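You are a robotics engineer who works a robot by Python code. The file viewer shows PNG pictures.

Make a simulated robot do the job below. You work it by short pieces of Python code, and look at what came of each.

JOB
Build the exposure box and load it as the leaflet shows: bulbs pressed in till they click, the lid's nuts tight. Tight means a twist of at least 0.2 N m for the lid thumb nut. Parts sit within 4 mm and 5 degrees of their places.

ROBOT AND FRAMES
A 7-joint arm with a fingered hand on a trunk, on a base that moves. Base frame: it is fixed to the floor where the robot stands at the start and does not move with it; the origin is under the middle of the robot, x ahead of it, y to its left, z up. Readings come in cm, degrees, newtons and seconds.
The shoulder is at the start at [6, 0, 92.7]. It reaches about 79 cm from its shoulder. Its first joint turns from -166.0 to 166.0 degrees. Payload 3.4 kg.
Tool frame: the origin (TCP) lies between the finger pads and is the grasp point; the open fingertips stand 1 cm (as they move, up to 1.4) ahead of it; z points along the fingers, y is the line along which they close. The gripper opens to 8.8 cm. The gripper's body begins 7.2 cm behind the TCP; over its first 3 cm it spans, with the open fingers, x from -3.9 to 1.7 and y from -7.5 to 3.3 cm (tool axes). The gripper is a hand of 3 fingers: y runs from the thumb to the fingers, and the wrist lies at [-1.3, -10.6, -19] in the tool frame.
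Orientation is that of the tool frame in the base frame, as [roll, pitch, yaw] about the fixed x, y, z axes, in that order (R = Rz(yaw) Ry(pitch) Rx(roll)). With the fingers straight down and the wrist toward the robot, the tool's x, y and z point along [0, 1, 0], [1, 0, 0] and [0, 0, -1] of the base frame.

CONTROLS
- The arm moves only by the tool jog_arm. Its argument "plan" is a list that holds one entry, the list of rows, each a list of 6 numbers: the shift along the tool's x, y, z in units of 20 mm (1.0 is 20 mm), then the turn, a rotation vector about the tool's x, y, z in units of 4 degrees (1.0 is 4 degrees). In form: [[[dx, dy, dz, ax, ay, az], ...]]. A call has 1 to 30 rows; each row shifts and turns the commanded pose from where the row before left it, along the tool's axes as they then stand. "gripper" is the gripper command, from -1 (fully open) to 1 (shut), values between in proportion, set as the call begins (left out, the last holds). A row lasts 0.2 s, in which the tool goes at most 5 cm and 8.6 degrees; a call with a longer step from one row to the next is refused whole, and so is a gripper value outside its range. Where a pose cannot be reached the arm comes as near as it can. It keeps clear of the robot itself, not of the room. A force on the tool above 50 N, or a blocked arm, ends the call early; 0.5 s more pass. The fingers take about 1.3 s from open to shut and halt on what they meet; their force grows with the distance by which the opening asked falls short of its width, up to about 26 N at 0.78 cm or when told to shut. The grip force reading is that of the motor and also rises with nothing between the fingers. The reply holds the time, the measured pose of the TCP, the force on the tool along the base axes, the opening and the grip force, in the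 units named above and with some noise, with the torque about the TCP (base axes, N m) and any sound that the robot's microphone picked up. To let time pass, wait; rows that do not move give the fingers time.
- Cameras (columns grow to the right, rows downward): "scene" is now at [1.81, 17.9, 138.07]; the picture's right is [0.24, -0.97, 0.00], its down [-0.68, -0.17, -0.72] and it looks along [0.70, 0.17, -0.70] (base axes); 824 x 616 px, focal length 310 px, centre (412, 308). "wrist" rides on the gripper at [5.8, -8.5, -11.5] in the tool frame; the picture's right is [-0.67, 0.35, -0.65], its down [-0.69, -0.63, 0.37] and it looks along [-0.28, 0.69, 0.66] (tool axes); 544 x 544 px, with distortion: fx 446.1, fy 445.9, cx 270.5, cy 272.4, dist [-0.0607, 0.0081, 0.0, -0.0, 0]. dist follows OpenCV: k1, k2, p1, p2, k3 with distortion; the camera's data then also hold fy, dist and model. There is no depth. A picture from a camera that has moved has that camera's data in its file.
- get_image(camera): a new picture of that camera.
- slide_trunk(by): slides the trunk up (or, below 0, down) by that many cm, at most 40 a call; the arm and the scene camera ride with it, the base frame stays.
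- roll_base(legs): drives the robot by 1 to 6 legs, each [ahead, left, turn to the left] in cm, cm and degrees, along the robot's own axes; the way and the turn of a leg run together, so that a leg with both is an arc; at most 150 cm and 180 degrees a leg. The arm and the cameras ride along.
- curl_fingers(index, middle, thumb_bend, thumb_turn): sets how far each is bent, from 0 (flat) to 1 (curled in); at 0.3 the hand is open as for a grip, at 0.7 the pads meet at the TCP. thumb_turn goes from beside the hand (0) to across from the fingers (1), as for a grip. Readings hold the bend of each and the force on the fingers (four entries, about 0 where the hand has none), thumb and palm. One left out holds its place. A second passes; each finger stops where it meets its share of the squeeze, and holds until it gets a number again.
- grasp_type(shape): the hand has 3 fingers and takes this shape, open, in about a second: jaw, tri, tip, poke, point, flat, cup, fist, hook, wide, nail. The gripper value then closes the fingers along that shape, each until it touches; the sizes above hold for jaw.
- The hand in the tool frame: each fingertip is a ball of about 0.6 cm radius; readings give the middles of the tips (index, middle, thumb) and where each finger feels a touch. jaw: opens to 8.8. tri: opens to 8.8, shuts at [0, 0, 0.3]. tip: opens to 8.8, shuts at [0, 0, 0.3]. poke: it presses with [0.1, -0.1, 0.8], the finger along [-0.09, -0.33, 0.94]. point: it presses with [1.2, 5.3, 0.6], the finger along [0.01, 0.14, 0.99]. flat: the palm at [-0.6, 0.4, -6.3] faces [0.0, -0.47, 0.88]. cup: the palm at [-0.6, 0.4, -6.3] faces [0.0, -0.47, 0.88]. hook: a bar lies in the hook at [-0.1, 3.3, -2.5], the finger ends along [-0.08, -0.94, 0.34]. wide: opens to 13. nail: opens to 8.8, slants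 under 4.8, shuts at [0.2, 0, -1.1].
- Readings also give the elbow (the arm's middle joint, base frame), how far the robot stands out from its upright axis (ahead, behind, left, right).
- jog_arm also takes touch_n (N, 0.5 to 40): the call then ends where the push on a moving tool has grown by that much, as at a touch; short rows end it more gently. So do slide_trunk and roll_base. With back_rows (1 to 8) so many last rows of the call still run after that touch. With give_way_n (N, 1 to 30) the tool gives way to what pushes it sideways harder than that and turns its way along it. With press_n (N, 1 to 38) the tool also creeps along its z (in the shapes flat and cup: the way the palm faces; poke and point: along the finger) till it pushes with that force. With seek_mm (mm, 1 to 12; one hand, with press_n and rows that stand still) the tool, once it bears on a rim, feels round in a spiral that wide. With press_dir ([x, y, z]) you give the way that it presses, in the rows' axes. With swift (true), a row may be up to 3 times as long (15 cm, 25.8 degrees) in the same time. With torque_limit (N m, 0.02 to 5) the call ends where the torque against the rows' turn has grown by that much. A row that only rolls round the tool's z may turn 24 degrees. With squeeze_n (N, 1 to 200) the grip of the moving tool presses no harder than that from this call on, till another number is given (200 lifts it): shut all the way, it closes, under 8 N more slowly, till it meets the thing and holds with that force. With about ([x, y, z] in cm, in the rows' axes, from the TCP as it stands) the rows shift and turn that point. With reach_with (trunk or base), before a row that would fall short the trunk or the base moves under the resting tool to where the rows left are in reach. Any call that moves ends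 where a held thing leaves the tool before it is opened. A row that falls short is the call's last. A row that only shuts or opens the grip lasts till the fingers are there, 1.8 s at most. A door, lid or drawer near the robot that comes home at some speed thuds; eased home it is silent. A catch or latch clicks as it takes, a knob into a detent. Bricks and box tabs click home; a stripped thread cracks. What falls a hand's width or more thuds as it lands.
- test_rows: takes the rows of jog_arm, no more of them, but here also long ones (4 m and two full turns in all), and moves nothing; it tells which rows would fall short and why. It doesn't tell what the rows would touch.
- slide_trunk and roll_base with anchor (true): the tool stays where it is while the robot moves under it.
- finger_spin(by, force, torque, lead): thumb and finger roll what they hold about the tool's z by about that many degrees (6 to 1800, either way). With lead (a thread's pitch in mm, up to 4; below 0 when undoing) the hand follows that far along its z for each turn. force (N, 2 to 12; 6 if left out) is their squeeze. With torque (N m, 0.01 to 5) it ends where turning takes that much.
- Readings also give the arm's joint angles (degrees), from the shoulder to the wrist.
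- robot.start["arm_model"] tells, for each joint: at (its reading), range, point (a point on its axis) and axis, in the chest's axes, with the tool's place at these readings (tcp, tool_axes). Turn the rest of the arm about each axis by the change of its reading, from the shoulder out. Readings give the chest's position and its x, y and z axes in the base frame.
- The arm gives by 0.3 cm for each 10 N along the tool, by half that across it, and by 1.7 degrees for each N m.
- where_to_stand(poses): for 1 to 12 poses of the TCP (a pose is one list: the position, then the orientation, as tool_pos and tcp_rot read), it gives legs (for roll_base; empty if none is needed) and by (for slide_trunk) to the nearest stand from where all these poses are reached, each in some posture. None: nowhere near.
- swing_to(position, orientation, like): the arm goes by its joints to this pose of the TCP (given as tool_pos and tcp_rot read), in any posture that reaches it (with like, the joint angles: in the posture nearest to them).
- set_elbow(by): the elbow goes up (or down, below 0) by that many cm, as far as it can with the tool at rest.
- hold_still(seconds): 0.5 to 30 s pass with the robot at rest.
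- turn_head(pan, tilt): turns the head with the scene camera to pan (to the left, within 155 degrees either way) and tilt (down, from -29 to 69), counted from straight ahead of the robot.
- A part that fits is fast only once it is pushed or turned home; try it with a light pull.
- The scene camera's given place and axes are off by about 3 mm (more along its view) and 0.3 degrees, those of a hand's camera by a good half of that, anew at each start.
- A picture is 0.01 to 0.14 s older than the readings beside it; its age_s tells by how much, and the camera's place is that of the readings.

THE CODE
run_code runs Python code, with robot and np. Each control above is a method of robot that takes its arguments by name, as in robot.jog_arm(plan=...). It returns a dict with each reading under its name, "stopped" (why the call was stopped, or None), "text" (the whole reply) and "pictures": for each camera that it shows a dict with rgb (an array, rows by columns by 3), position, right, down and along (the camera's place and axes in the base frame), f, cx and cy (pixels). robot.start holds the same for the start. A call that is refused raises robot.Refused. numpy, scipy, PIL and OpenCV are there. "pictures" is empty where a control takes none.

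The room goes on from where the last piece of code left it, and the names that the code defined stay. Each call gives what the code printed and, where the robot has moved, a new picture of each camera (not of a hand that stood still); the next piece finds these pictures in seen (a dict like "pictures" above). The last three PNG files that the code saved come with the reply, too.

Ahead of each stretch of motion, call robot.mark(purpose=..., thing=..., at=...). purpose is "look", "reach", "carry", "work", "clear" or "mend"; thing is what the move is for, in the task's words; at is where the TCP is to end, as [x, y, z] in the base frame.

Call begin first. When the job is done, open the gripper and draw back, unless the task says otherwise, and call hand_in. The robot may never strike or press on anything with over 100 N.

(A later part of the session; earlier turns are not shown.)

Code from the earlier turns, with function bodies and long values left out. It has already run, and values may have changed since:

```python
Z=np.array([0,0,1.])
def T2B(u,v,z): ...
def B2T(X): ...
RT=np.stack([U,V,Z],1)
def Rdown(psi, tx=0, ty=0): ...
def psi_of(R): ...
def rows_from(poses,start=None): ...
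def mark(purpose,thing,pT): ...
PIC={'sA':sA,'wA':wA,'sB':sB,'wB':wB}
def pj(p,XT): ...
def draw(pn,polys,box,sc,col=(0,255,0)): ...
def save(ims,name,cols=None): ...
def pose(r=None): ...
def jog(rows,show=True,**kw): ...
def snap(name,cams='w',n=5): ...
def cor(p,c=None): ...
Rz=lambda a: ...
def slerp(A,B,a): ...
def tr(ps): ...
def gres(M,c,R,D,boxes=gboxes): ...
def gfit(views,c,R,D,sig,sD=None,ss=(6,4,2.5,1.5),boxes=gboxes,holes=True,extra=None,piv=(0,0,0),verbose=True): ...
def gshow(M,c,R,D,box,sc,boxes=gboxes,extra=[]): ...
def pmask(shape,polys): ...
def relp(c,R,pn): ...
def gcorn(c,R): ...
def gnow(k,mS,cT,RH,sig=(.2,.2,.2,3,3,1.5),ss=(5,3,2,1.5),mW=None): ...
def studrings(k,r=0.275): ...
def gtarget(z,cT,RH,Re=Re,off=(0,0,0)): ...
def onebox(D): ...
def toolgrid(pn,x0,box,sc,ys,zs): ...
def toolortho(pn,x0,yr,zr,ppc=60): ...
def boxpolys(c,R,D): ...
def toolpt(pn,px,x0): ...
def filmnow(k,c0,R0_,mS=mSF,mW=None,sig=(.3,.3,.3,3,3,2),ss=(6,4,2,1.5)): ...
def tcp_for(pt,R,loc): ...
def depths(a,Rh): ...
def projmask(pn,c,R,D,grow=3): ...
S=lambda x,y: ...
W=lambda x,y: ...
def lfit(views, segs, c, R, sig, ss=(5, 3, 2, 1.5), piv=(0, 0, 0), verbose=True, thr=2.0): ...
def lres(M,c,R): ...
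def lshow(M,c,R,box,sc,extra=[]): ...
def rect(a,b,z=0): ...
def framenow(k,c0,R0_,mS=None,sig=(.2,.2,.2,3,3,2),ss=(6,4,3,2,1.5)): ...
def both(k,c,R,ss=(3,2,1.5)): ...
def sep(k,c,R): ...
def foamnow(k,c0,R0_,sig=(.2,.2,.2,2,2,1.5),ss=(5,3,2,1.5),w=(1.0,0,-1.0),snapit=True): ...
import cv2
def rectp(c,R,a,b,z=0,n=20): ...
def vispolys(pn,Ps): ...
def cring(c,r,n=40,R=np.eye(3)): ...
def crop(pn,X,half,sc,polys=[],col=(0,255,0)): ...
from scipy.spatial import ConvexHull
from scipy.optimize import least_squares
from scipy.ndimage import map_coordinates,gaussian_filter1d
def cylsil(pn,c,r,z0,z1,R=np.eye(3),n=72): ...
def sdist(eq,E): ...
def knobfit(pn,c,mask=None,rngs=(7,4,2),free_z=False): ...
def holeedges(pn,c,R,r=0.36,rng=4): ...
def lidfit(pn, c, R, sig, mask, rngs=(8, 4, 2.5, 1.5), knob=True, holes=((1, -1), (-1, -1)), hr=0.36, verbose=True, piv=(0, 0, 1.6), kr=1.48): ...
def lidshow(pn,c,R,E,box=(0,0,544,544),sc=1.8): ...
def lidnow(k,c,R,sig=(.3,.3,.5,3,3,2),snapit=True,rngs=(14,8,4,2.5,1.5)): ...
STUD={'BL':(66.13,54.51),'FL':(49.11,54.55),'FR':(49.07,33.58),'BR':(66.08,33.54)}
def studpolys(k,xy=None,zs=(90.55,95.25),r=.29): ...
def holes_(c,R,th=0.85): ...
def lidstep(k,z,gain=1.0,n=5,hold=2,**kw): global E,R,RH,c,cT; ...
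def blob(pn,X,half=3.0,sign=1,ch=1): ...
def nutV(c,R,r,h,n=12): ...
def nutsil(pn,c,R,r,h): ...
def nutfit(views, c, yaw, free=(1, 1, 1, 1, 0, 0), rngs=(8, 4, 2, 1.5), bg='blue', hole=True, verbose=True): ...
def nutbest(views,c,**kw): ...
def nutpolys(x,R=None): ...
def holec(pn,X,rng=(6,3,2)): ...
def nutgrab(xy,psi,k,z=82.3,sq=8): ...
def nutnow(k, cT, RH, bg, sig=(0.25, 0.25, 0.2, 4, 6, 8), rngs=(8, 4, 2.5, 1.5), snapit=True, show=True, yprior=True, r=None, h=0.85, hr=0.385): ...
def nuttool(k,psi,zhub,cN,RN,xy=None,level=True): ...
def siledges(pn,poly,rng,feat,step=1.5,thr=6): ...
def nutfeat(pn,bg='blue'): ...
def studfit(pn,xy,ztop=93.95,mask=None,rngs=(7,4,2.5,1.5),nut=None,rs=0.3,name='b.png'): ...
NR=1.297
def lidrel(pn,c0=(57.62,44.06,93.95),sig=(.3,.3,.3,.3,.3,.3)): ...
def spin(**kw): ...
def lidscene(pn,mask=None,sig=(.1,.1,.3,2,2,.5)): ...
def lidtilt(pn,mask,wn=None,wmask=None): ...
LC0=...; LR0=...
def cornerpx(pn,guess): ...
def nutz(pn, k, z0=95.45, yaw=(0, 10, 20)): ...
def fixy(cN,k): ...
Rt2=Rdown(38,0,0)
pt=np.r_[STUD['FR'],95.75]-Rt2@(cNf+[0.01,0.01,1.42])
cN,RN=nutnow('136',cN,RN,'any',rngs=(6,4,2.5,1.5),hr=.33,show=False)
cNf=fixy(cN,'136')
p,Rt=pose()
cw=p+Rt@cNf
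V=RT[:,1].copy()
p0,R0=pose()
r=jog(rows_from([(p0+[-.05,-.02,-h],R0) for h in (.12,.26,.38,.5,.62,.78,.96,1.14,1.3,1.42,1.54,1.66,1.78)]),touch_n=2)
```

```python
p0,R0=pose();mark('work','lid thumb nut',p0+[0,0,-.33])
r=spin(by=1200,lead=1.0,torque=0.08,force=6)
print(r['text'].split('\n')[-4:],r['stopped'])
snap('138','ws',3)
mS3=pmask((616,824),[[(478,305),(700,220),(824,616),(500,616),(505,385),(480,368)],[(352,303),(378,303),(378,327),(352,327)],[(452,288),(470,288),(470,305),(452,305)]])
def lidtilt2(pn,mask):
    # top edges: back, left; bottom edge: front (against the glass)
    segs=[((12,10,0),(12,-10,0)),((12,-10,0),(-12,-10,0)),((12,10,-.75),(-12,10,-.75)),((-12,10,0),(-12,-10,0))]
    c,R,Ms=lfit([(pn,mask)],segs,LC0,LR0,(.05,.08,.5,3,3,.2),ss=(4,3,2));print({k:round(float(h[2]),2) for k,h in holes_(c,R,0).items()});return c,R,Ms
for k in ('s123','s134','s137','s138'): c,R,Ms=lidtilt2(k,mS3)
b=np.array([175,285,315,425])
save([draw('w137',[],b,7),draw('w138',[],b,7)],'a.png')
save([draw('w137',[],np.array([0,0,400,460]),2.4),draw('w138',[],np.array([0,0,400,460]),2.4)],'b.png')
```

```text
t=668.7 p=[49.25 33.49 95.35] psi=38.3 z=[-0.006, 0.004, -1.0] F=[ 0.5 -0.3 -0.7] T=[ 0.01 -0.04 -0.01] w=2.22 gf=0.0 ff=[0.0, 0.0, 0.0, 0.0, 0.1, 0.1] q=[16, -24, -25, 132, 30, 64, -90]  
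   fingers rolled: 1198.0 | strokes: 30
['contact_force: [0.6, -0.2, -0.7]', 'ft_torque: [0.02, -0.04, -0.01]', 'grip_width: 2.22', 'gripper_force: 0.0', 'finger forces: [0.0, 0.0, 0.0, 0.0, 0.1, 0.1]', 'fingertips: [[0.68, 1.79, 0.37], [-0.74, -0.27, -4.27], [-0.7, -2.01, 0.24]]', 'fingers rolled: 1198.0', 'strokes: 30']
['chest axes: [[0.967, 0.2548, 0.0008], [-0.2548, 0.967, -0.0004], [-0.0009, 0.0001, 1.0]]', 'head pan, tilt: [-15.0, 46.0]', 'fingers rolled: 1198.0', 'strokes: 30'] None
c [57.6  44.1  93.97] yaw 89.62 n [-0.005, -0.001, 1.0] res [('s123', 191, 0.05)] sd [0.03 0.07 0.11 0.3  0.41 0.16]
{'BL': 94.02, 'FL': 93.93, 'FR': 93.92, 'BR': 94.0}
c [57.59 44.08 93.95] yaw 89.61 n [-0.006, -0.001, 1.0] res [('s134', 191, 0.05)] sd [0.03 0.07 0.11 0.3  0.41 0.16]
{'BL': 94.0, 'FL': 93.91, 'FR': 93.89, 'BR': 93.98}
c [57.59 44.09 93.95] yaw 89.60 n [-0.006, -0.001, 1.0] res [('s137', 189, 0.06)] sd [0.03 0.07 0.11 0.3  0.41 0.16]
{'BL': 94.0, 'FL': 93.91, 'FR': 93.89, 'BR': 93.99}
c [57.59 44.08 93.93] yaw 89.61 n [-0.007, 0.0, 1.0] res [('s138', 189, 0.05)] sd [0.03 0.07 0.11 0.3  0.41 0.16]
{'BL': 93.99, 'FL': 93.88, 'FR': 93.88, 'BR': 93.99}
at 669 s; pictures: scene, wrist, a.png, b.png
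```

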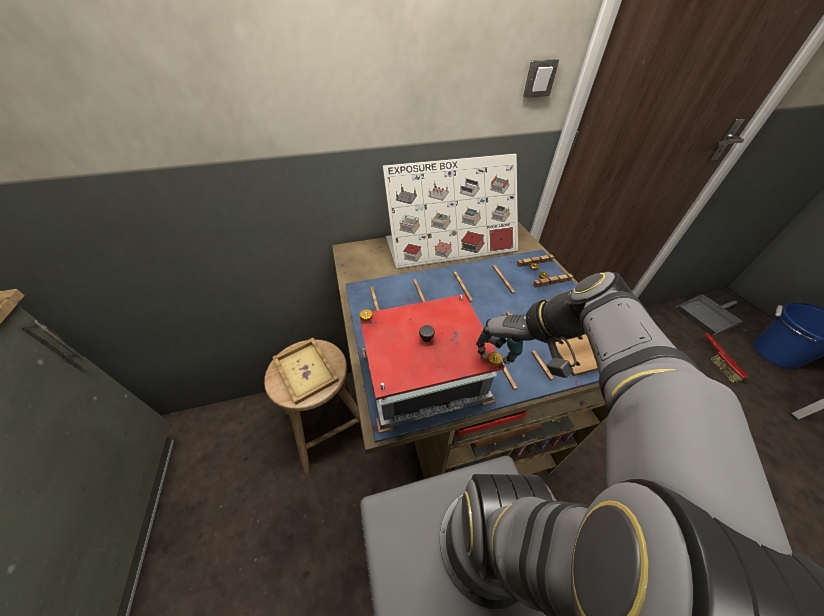

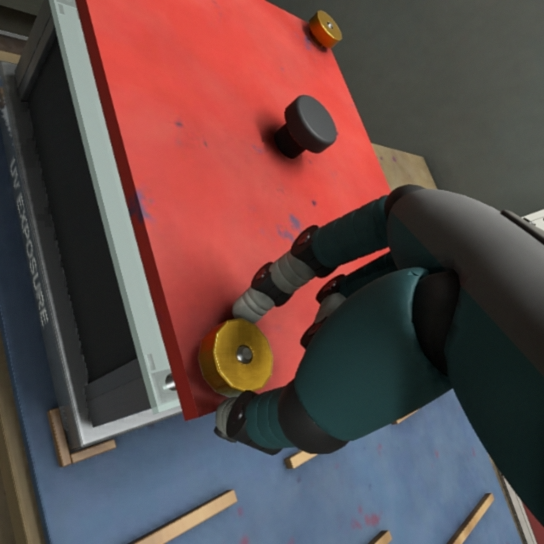

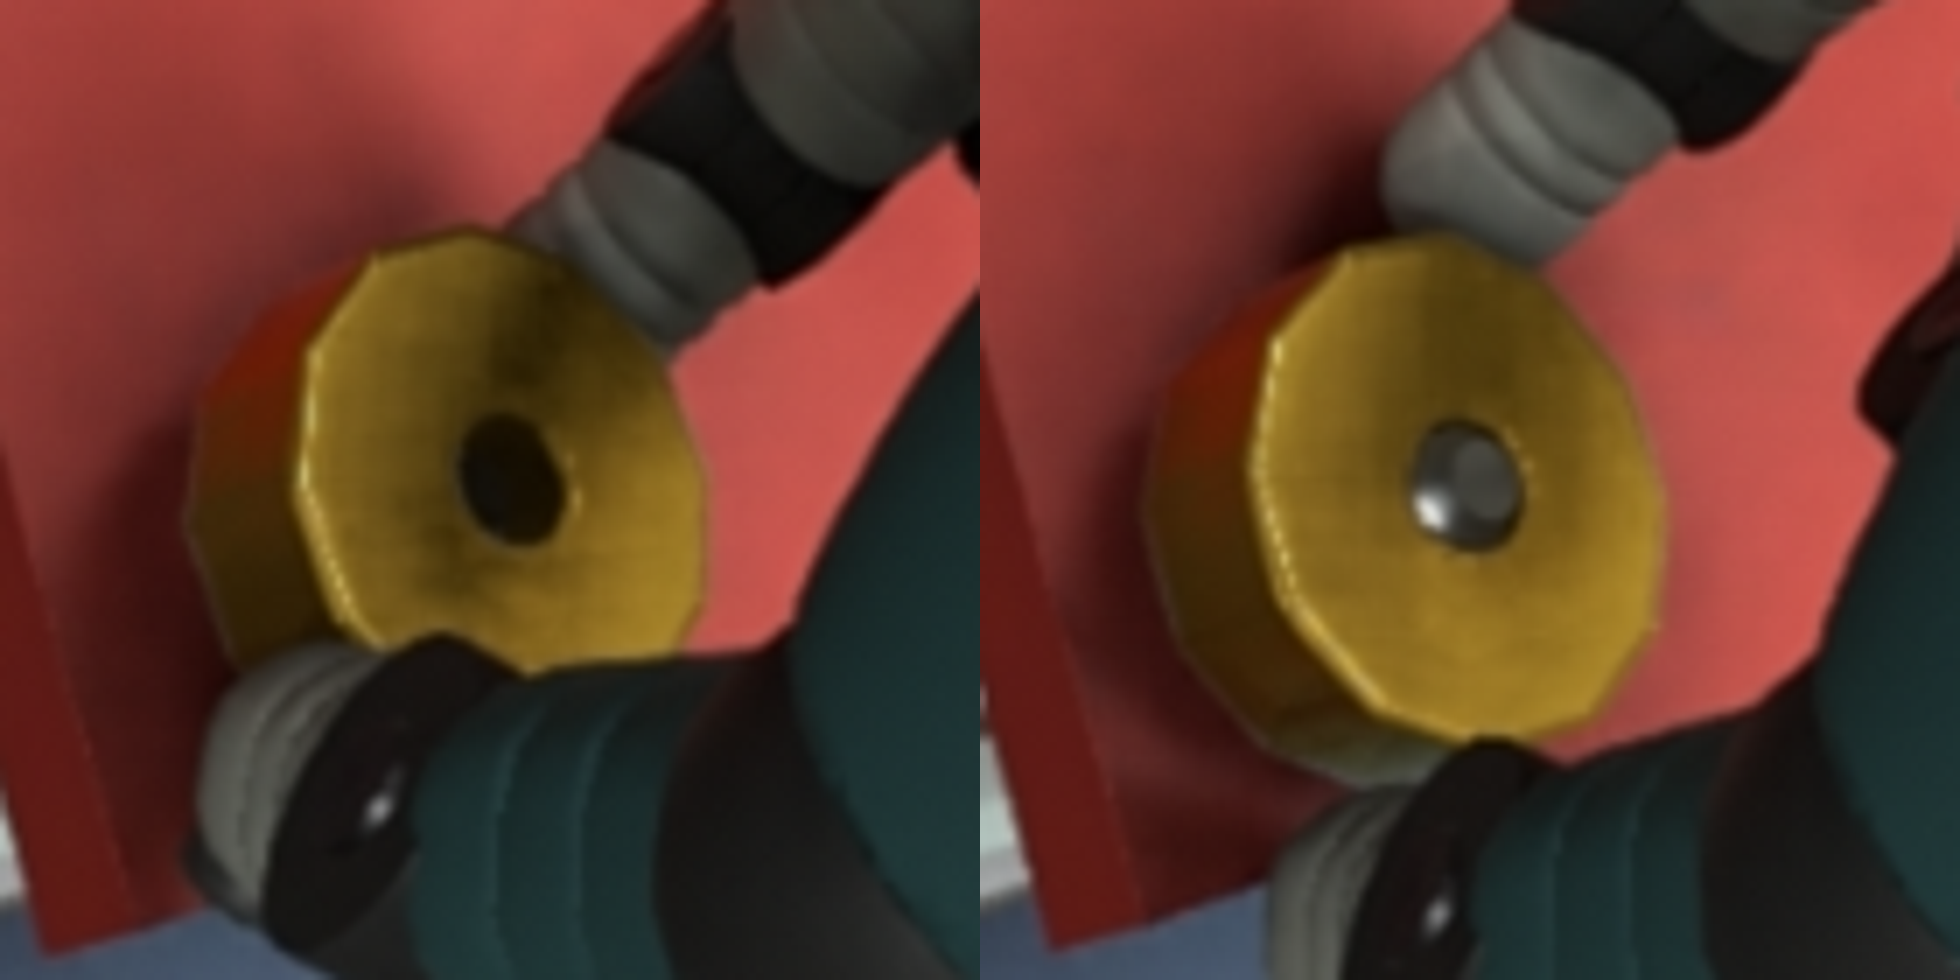

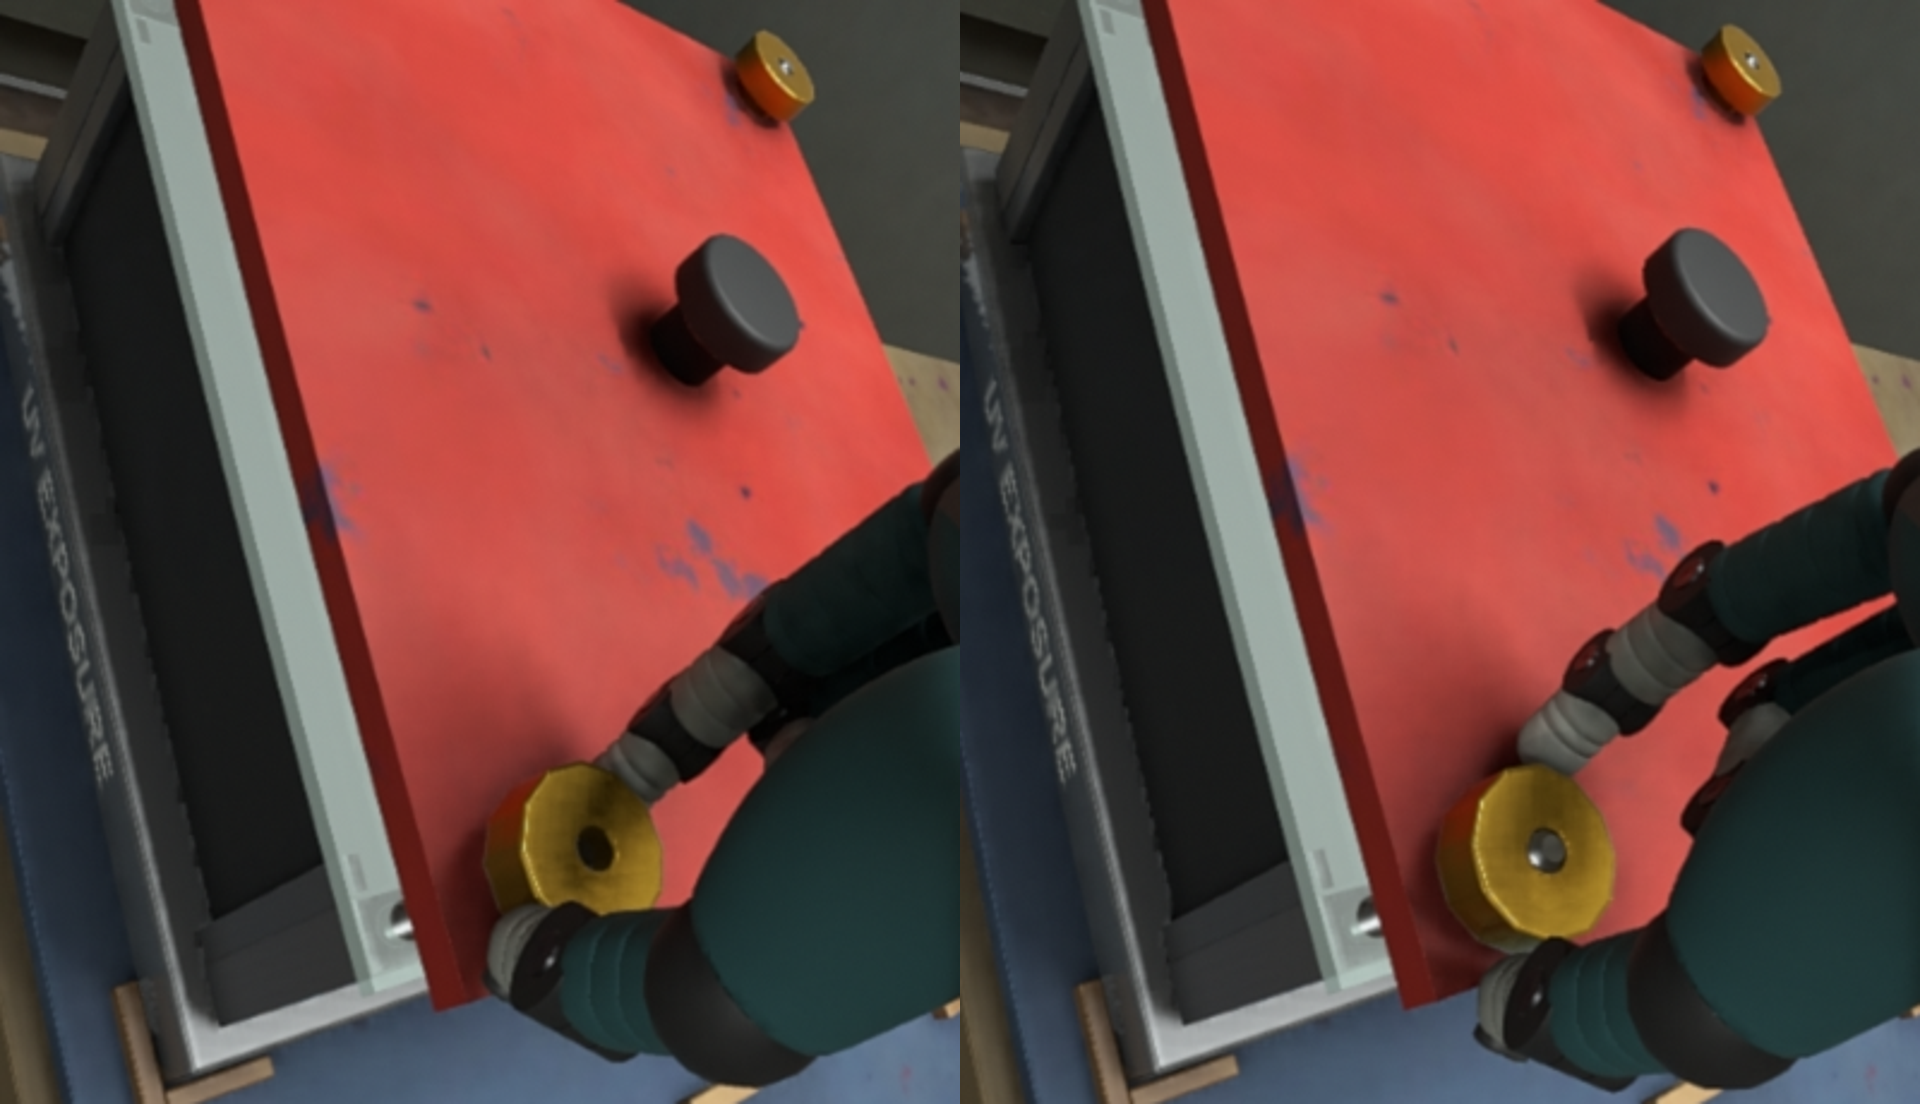

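```python
p0,R0=pose();mark('work','lid thumb nut',p0+[0,0,-.1])
r=spin(by=300,lead=1.25,torque=0.08,force=6)
print(r['text'].split('\n')[-4:],r['stopped'])
snap('139','ws',3)
c,R,Ms=lidtilt2('s139',mS3)
save([draw('w138',[],b,7),draw('w139',[],b,7)],'a.png')
save([draw('w138',[],np.array([0,0,400,460]),2.4),draw('w139',[],np.array([0,0,400,460]),2.4)],'b.png')
```

```text
t=702.8 p=[49.3  33.53 94.9 ] psi=98.6 z=[-0.008, 0.015, -1.0] F=[-0.5 -0.2  0.9] T=[ 0.02 -0.01  0.02] w=2.30 gf=0.0 ff=[1.6, 0.0, 0.0, 0.1, 0.3, 0.1] q=[5, 1, -32, 112, 26, 96, -140] 
   STOP: the twist at the wrist rose to the torque asked for 
   mean force: [0.25, -0.04, 1.06] | touch: [[0.2, 1.72, 0.68], -, [-0.05, -1.23, 0.35]] | fingers rolled: 146.0 | strokes: 5 | stopped: the twist at the wrist rose to the torque asked for
['contact_force: [-0.4, -0.3, 0.9]', 'mean force: [0.25, -0.04, 1.06]', 'ft_torque: [0.02, -0.01, 0.02]', 'grip_width: 2.3', 'gripper_force: 0.0', 'finger forces: [1.6, 0.0, 0.0, 0.1, 0.3, 0.1]', 'fingertips: [[0.11, 1.8, 0.27], [-0.74, -0.21, -4.9], [-0.07, -1.82, 0.32]]', 'touch: [[0.2, 1.72, 0.68], -, [-0.05, -1.23, 0.35]]', 'fingers rolled: 146.0', 'strokes: 5', 'stopped: the twist at the wrist rose to the torque asked for']
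['head pan, tilt: [-15.0, 46.0]', 'fingers rolled: 146.0', 'strokes: 5', 'stopped: the twist at the wrist rose to the torque asked for'] the twist at the wrist rose to the torque asked for
c [57.59 44.09 93.91] yaw 89.60 n [-0.008, 0.001, 1.0] res [('s139', 189, 0.05)] sd [0.03 0.07 0.11 0.3  0.41 0.16]
{'BL': 93.97, 'FL': 93.84, 'FR': 93.85, 'BR': 93.98}
at 703 s; pictures: scene, wrist, a.png, b.png
```

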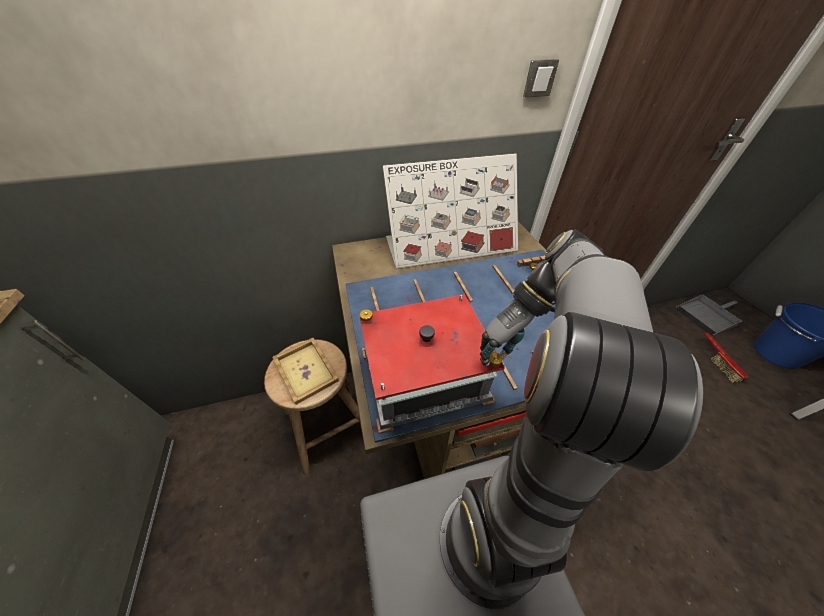

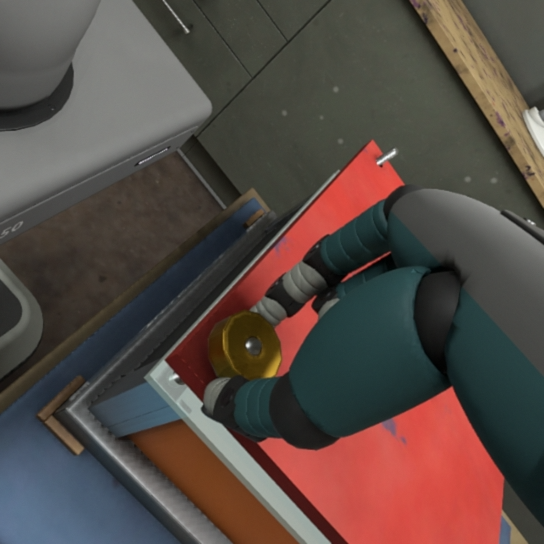

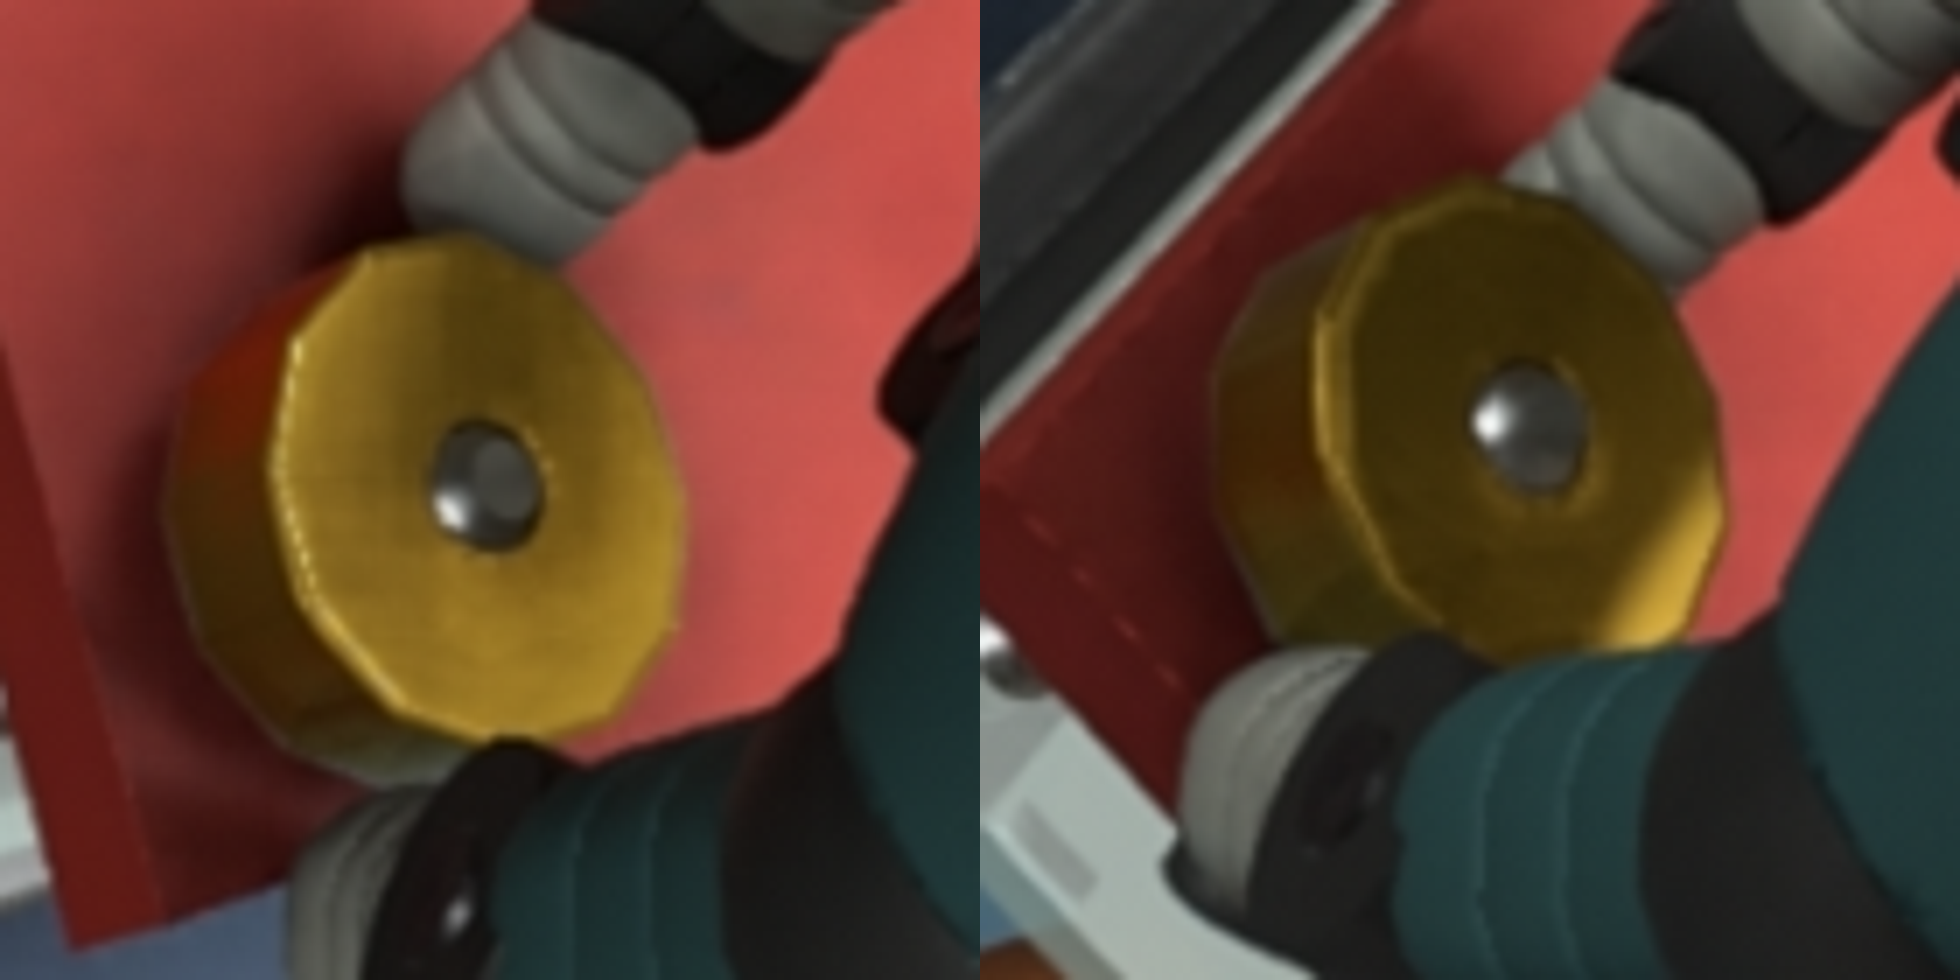

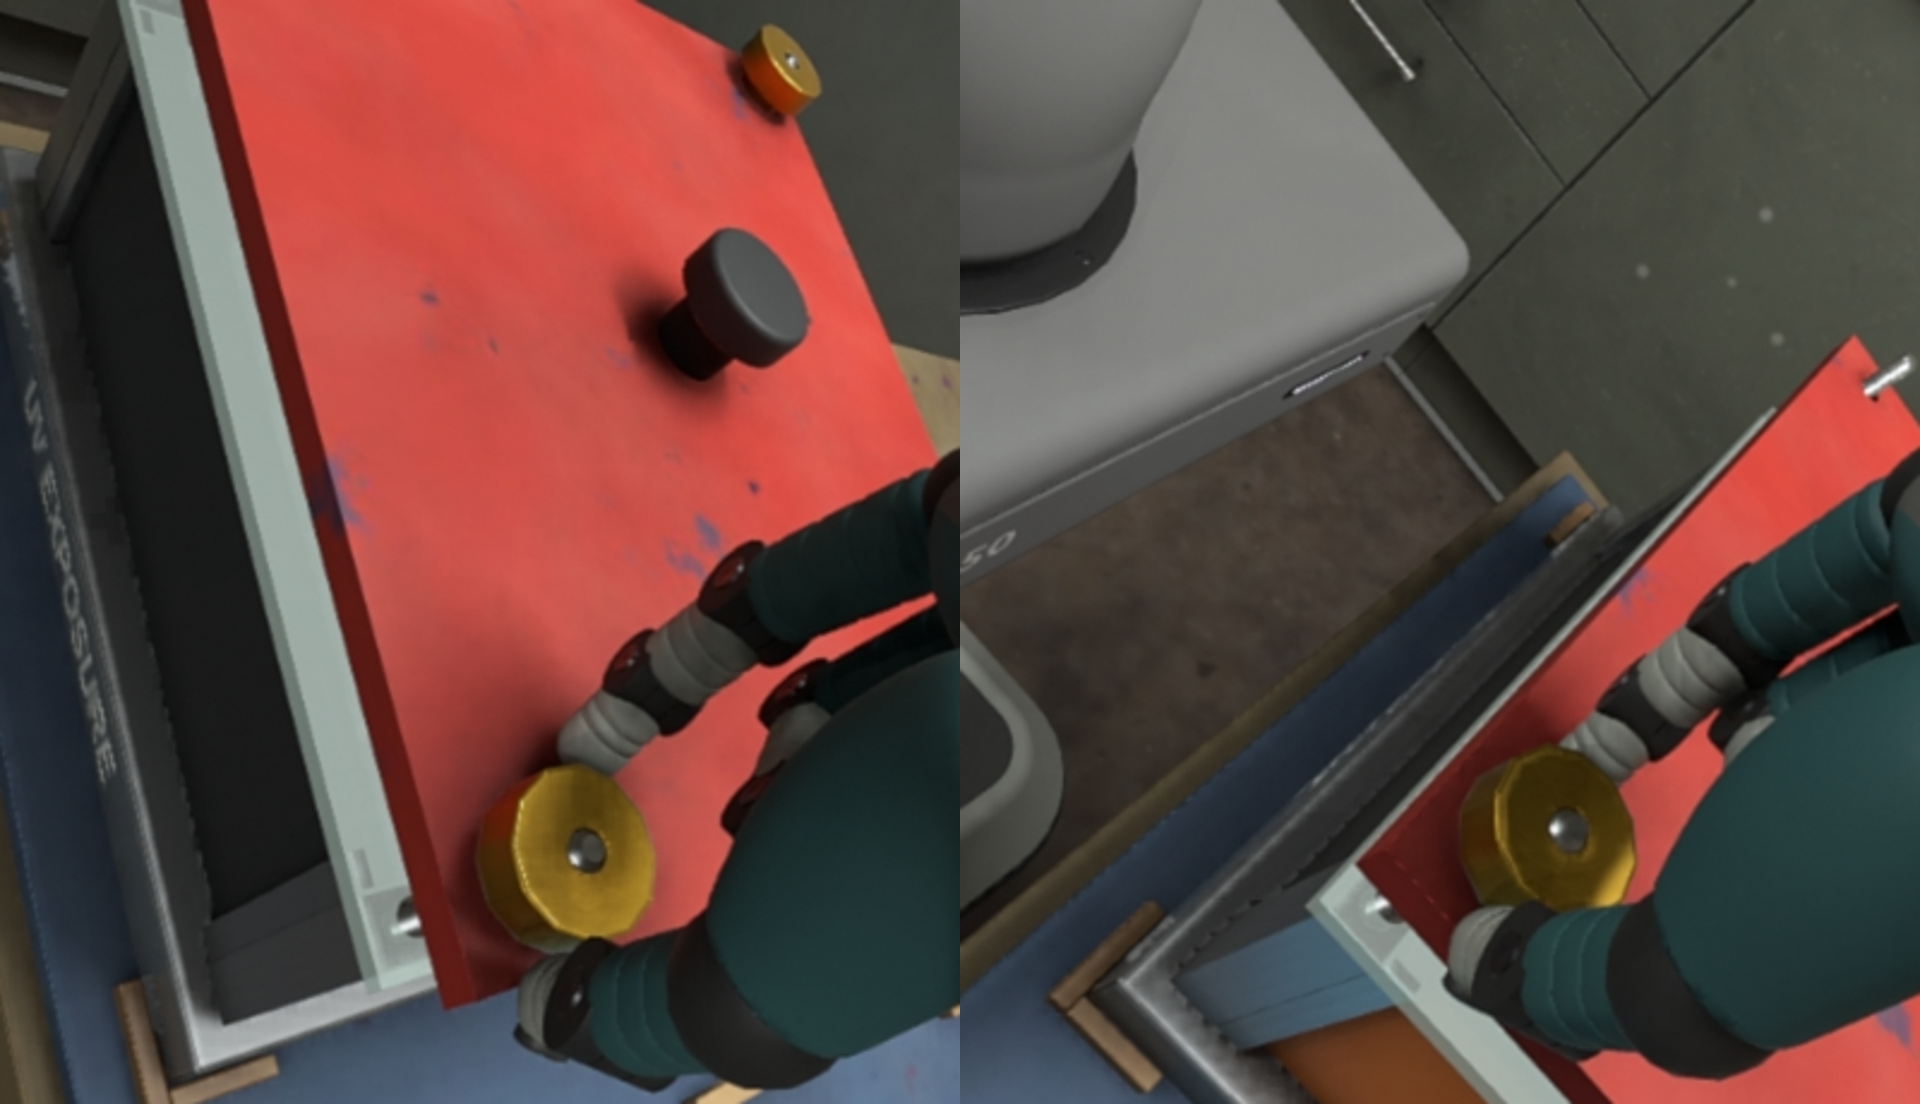

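```python
def nuton(k,stud,z,yaw0=None):
    # seated nut, level, known top height: fit centre and vertex yaw in picture k
    pn='w'+k;p=cor(PIC[pn]);F=nutfeat(pn,'any');I=p['rgb'].astype(float);best=None
    yel=((I[...,1]>0.55*I[...,0])&(I[...,2]<0.55*I[...,1])&(I[...,0]>I[...,1])).astype(float)
    from scipy.ndimage import gaussian_filter
    Y=gaussian_filter(yel,.8)*100
    for y0 in (0,10,20):
        x=np.r_[STUD[stud],y0]
        for rng in (12,6,3,2):
            top=lambda x:pj(p,nutV((x[0],x[1],z),Rz(x[2]),NR,.88)[:12])
            E=siledges(pn,top(x),rng,-Y if rng>4 else F,step=1,thr=8)
            so=least_squares(lambda y:sdist(ConvexHull(top(y)).equations,E),x,loss='cauchy',f_scale=.6,x_scale=[.1,.1,5]);x=so.x
        e=np.mean(np.minimum(abs(so.fun),1))
        if best is None or e<best[1]: best=(x,e)
    x,e=best;x[2]%=30;pt,Rt=PIC[pn]['tool'];print('nut',x,round(e,2),'in tool',Rt.T@(np.r_[x[:2],z]-pt))
    save([crop(pn,(x[0],x[1],z),60,7,nutpolys(np.r_[x[:2],z,x[2],NR,.88]))],'a.png');return x
xn=nuton('139','FR',95.3)
```

```text
nut [48.97 33.57 26.99] 0.38 in tool [ 0.22  0.09 -0.34]
at 703 s; pictures: a.png
```

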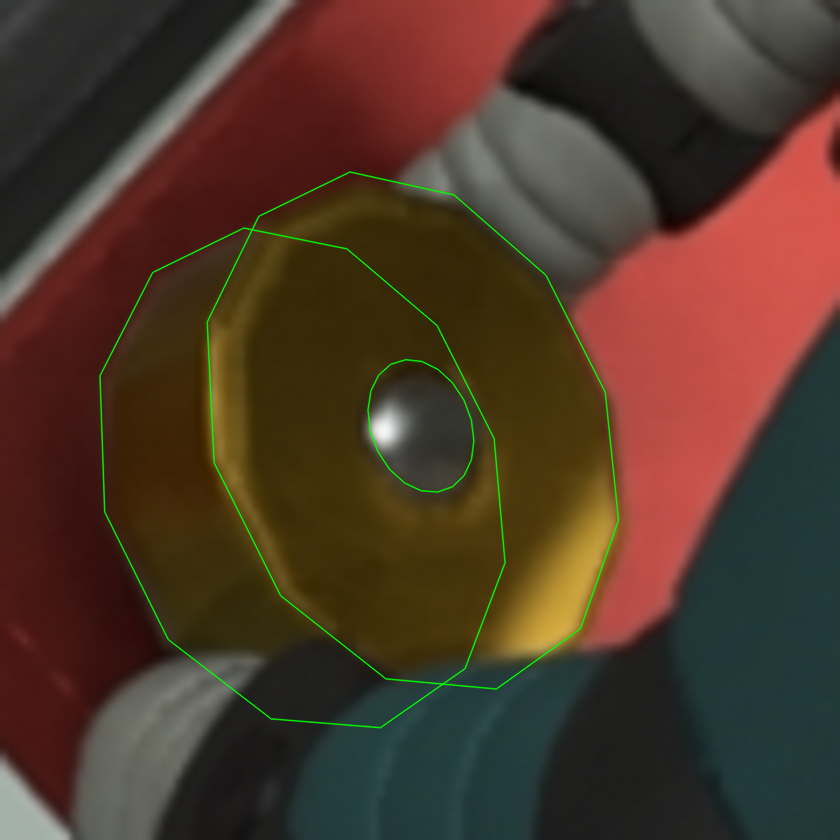

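```python
def wturn(deg,step,tl,ctr=(0.04,-0.15,0),hold=2):
    n=int(round(abs(deg)/step));rows=[[0,0,0,0,0,np.sign(deg)*step/4]]*n
    psi0=psi_of(pose()[1]);r=jog(rows,torque_limit=tl,about=list(ctr))
    print('   turned %.1f'%(psi0-psi_of(pose()[1])),'torque',r['ft_torque'],'tips',r['fingertips'],r.get('sound'));return r
Rt2=Rdown(100,0,0);pt=np.array([48.99,33.55,95.3])-Rt2@[0.04,-0.15,-0.12];p0,R0=pose();print(pt-p0)
print(tr([(pt,Rt2)]+[(pt,Rdown(a,0,0)) for a in (80,60,40,20,10)]))
mark('work','lid thumb nut',pt)
r=jog(rows_from([((p0+pt)/2,slerp(R0,Rt2,.5)),(pt,Rt2)]))
r=jog([[0]*6]*3,gripper=1,squeeze_n=24);print(r['fingertips'])
snap('140','ws',2)
r=wturn(81,3,0.27)
print(r['text'])
snap('141','ws',2)
save([draw('w140',[],b,7),draw('w141',[],b,7)],'a.png')
```

```text
[-0.2   0.19  0.22]
every row is in reach
t=703.7 p=[49.12 33.56 95.06] psi=99.9 z=[-0.002, 0.001, -1.0] F=[ 0.3 -0.9  0.3] T=[ 0.05 -0.   -0.02] w=2.57 gf=0.0 ff=[0.0, 0.1, 0.0, 0.1, 0.7, 0.1] q=[4, 0, -32, 113, 25, 95, -141]  
   touch: [-, -, [0.04, -1.32, 0.16]] | joints allow a turn about the tool's z of: [70.0, -40.0]
   est [49.03 33.65 95.15] psi 99.94 innov [ 0.05 -0.11 -0.06] [-0.16  0.01  0.11]
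t=705.0 p=[49.15 33.55 95.05] psi=99.7 z=[-0.001, 0.003, -1.0] F=[ 0.4 -0.5  0.2] T=[-0.01  0.   -0.04] w=1.86 gf=24.2 ff=[21.4, 0.0, 0.0, 0.0, 22.5, 0.0] q=[5, 0, -32, 113, 25, 95, -141]  
   mean force: [0.39, -0.2, 0.09] | touch: [[0.13, 1.16, 0.31], -, [0.12, -1.33, 0.21]] | joints allow a turn about the tool's z of: [70.0, -40.0]
   est [49.05 33.63 95.14] psi 99.87 innov [ 0.06 -0.07 -0.03] [-0.14 -0.04  0.21]
[[0.02, 1.33, 0.26], [-0.75, -0.23, -4.5], [0.08, -1.6, 0.19]]
t=708.0 p=[49.08 33.79 95.18] psi=73.7 z=[-0.005, 0.003, -1.0] F=[-1.7  0.2 -0.3] T=[0.03 0.01 0.32] w=1.72 gf=23.8 ff=[26.3, 0.0, 0.0, 0.1, 25.9, 0.0] q=[7, -9, -33, 121, 29, 84, -121] 
   STOP: stopped in row 10: the torque grew by the amount asked; the commanded pose is now the measured one 
   touch: [[-0.09, 1.06, 0.28], -, [-0.44, -1.29, 0.17]] | joints allow a turn about the tool's z of: [50.0, -70.0] | stopped in row 10: the torque grew by the amount asked; the commanded pose is now the measured one
   est [48.99 33.82 95.15] psi 73.77 innov [-0.06  0.19  0.01] [  0.11   0.21 -54.9 ]
   turned 26.1 torque [0.03, 0.02, 0.32] tips [[0.01, 1.33, 0.3], [-0.79, -0.24, -4.97], [-0.45, -1.54, 0.18]] None
time: 708.0
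tool_pos: [38.58, 45.41, 95.18]
tcp_rot: [179.9, -0.3, 178.8]
contact_force: [-1.7, -0.2, -0.3]
ft_torque: [0.03, 0.02, 0.32]
grip_width: 1.72
gripper_force: 23.8
shape: tip
bend: [0.64, 1.0, 0.6, 1.0]
finger forces: [26.3, 0.0, 0.0, 0.1, 25.9, 0.0]
fingertips: [[0.01, 1.33, 0.3], [-0.79, -0.24, -4.97], [-0.45, -1.54, 0.18]]
touch: [[-0.09, 1.06, 0.28], -, [-0.44, -1.29, 0.17]]
joint angles: [7.4, -9.0, -32.6, 120.9, 29.0, 83.9, -120.7]
elbow: [12.07, 46.57, 123.18]
joints allow a turn about the tool's z of: [50.0, -70.0]
trunk travel left (down, up): [-44.3, 14.7]
robot x, y, heading: [7.09, 47.09, 14.7]
stands out: [34.2, 26.7, 28.0, 27.4]
chest position: [7.45, 47.13, 97.06]
chest axes: [[0.967, 0.2548, 0.0008], [-0.2548, 0.967, -0.0003], [-0.0008, 0.0001, 1.0]]
head pan, tilt: [-15.0, 46.0]
stopped in row 10: the torque grew by the amount asked; the commanded pose is now the measured one
at 708 s; pictures: scene, wrist, a.png
```

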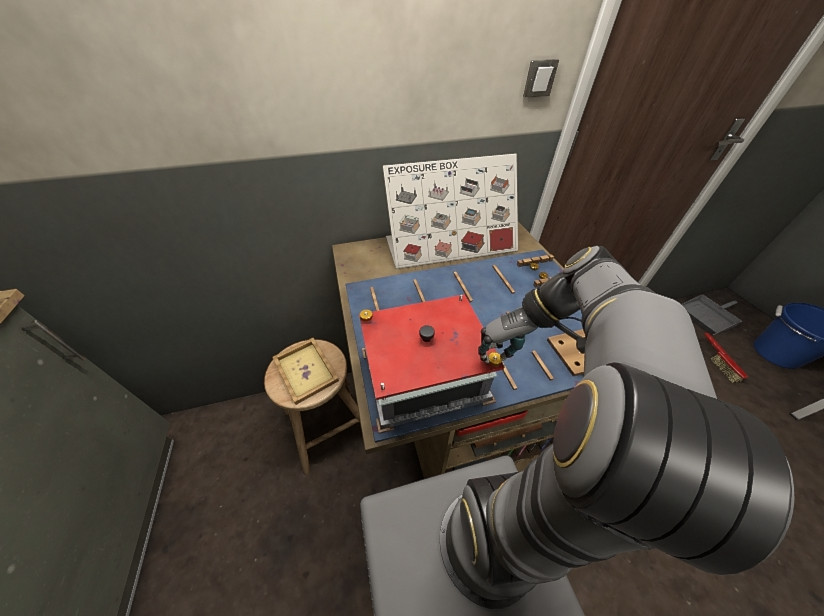

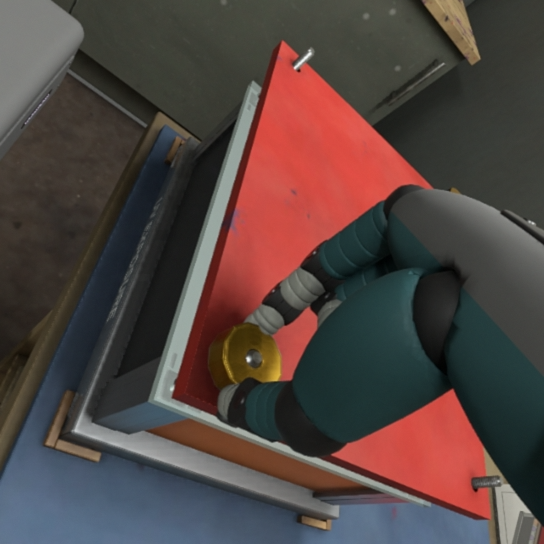

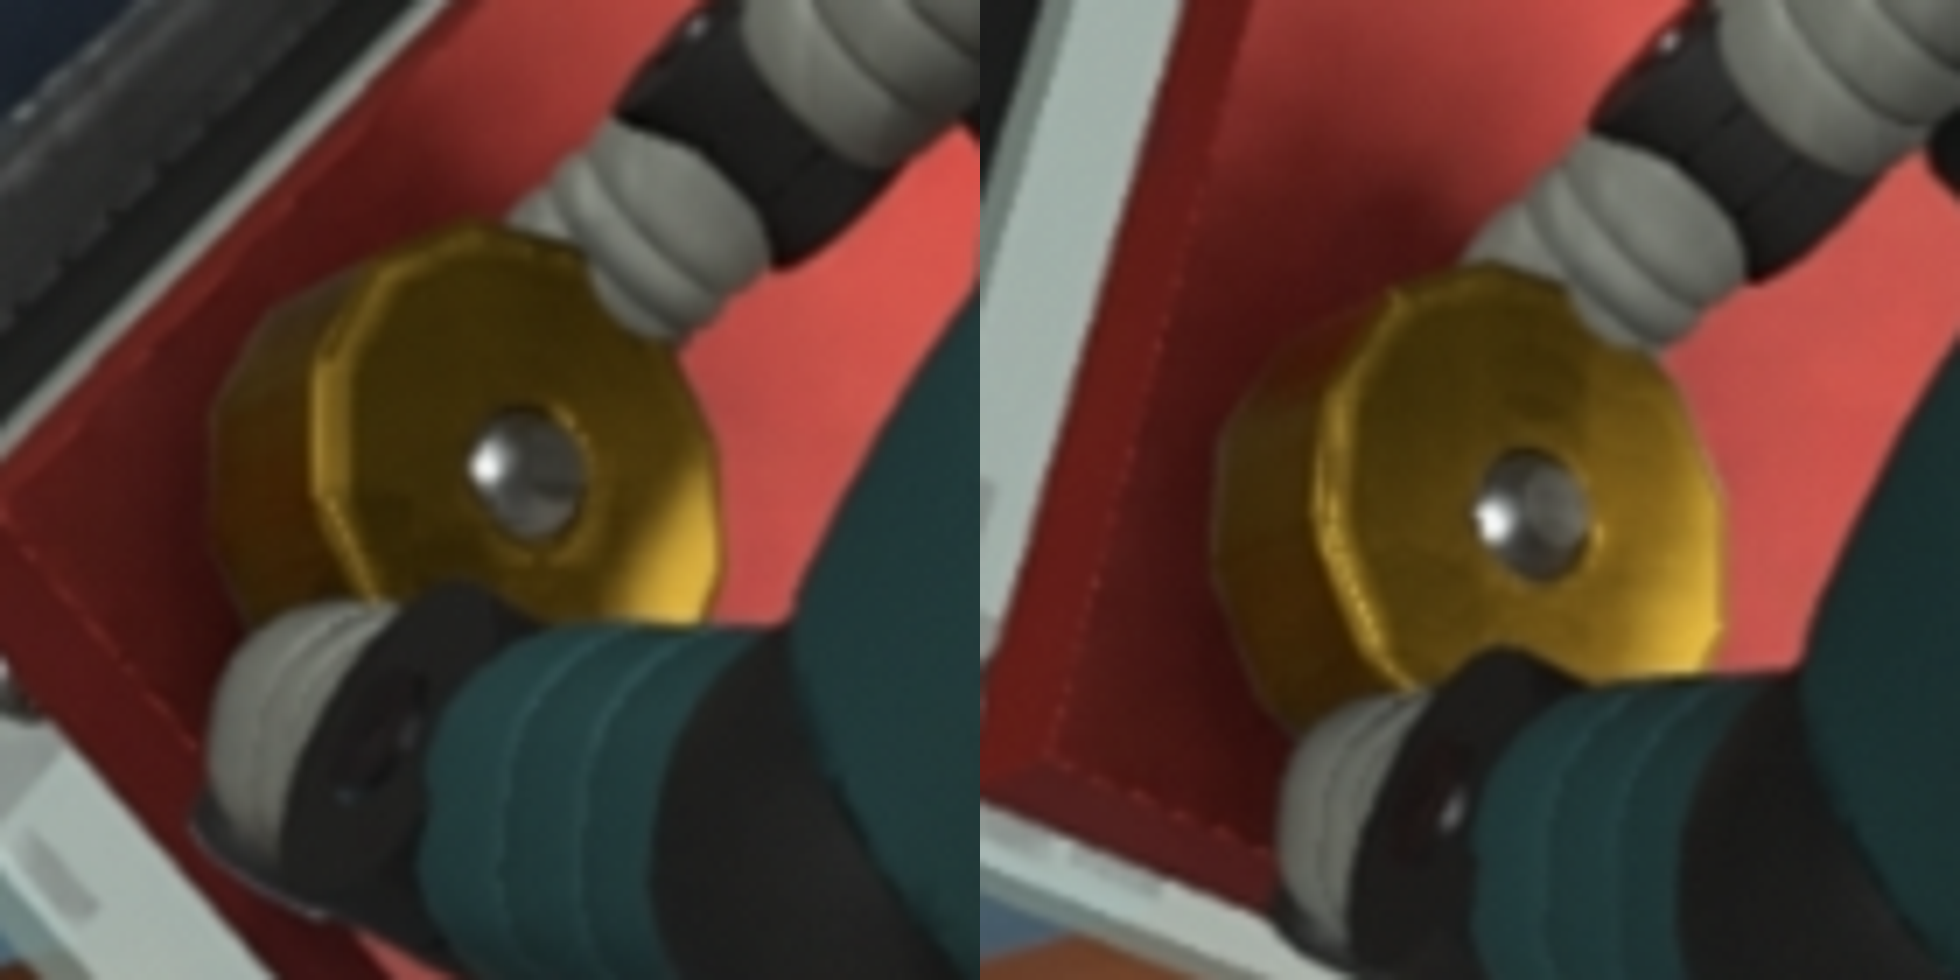

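```python
def nutyaw(k,stud,z=95.3,show=True):
    pn='w'+k;p=cor(PIC[pn]);x=nuton(k,stud,z)
    # unwarp the top face
    s=np.linspace(-1.7,1.7,480);uu,vv=np.meshgrid(s,s);X=np.c_[x[0]-vv.ravel(),x[1]-uu.ravel(),np.full(uu.size,z)];a=pj(p,X)
    im=np.stack([map_coordinates(p['rgb'][...,c_].astype(float),[a[:,1],a[:,0]],order=3,mode='nearest') for c_ in range(3)],-1).reshape(480,480,3)
    im=np.clip(255*(np.clip(im,0,255)/255)**.7,0,255).astype(np.uint8).copy()
    for j in range(12):
        an=np.radians(x[2]+30*j);cv2.circle(im,(int(240-np.sin(an)*1.45*141),int(240-np.cos(an)*1.45*141)),3,(0,255,0),-1)
    return x,im
o=[nutyaw(k,'FR') for k in ('138','139','140','141')]
save([i for _,i in o],'a.png')
```

```text
nut [49.22 33.6  14.  ] 0.42 in tool [0.06 0.   0.27]
nut [48.97 33.57 26.99] 0.38 in tool [ 0.22  0.09 -0.34]
nut [48.94 33.52 24.62] 0.4 in tool [ 0.13 -0.09 -0.16]
nut [49.04 33.61 22.24] 0.4 in tool [-0.11 -0.18 -0.15]
at 708 s; pictures: a.png
```

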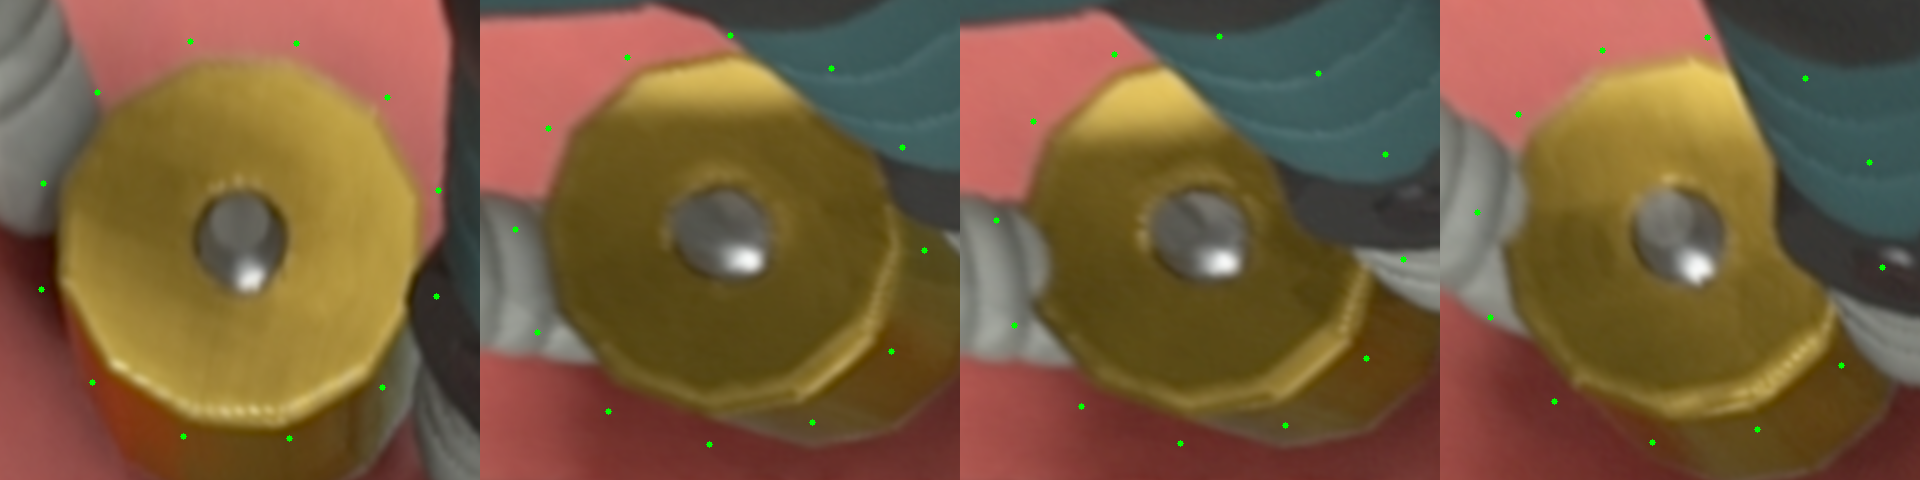

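```python
def topview(pn,z,u0,u1,v0,v1,sc=45):
    p=cor(PIC[pn]);us=np.arange(u1,u0,-1/sc);vs=np.arange(v1,v0,-1/sc);vv,uu=np.meshgrid(vs,us);a=pj(p,np.c_[uu.ravel(),vv.ravel(),np.full(uu.size,z)])
    im=np.stack([map_coordinates(p['rgb'][...,c_].astype(float),[a[:,1],a[:,0]],order=1,mode='constant') for c_ in range(3)],-1).reshape(*uu.shape,3).clip(0,255).astype(np.uint8).copy()
    for u in range(int(u0)+1,int(u1)+1):
        y=int((u1-u)*sc);cv2.line(im,(0,y),(14,y),(0,255,0),1);cv2.putText(im,str(u),(16,y+4),0,.4,(0,255,0),1)
    for v in range(int(v0)+1,int(v1)+1):
        x=int((v1-v)*sc);cv2.line(im,(x,0),(x,14),(0,255,0),1);cv2.putText(im,str(v),(x-5,26),0,.4,(0,255,0),1)
    return im
save([topview(k,83.0,75,90,-6,5) for k in ('w108','w112','w122','s134')],'a.png')
```

```text
at 708 s; pictures: a.png
```

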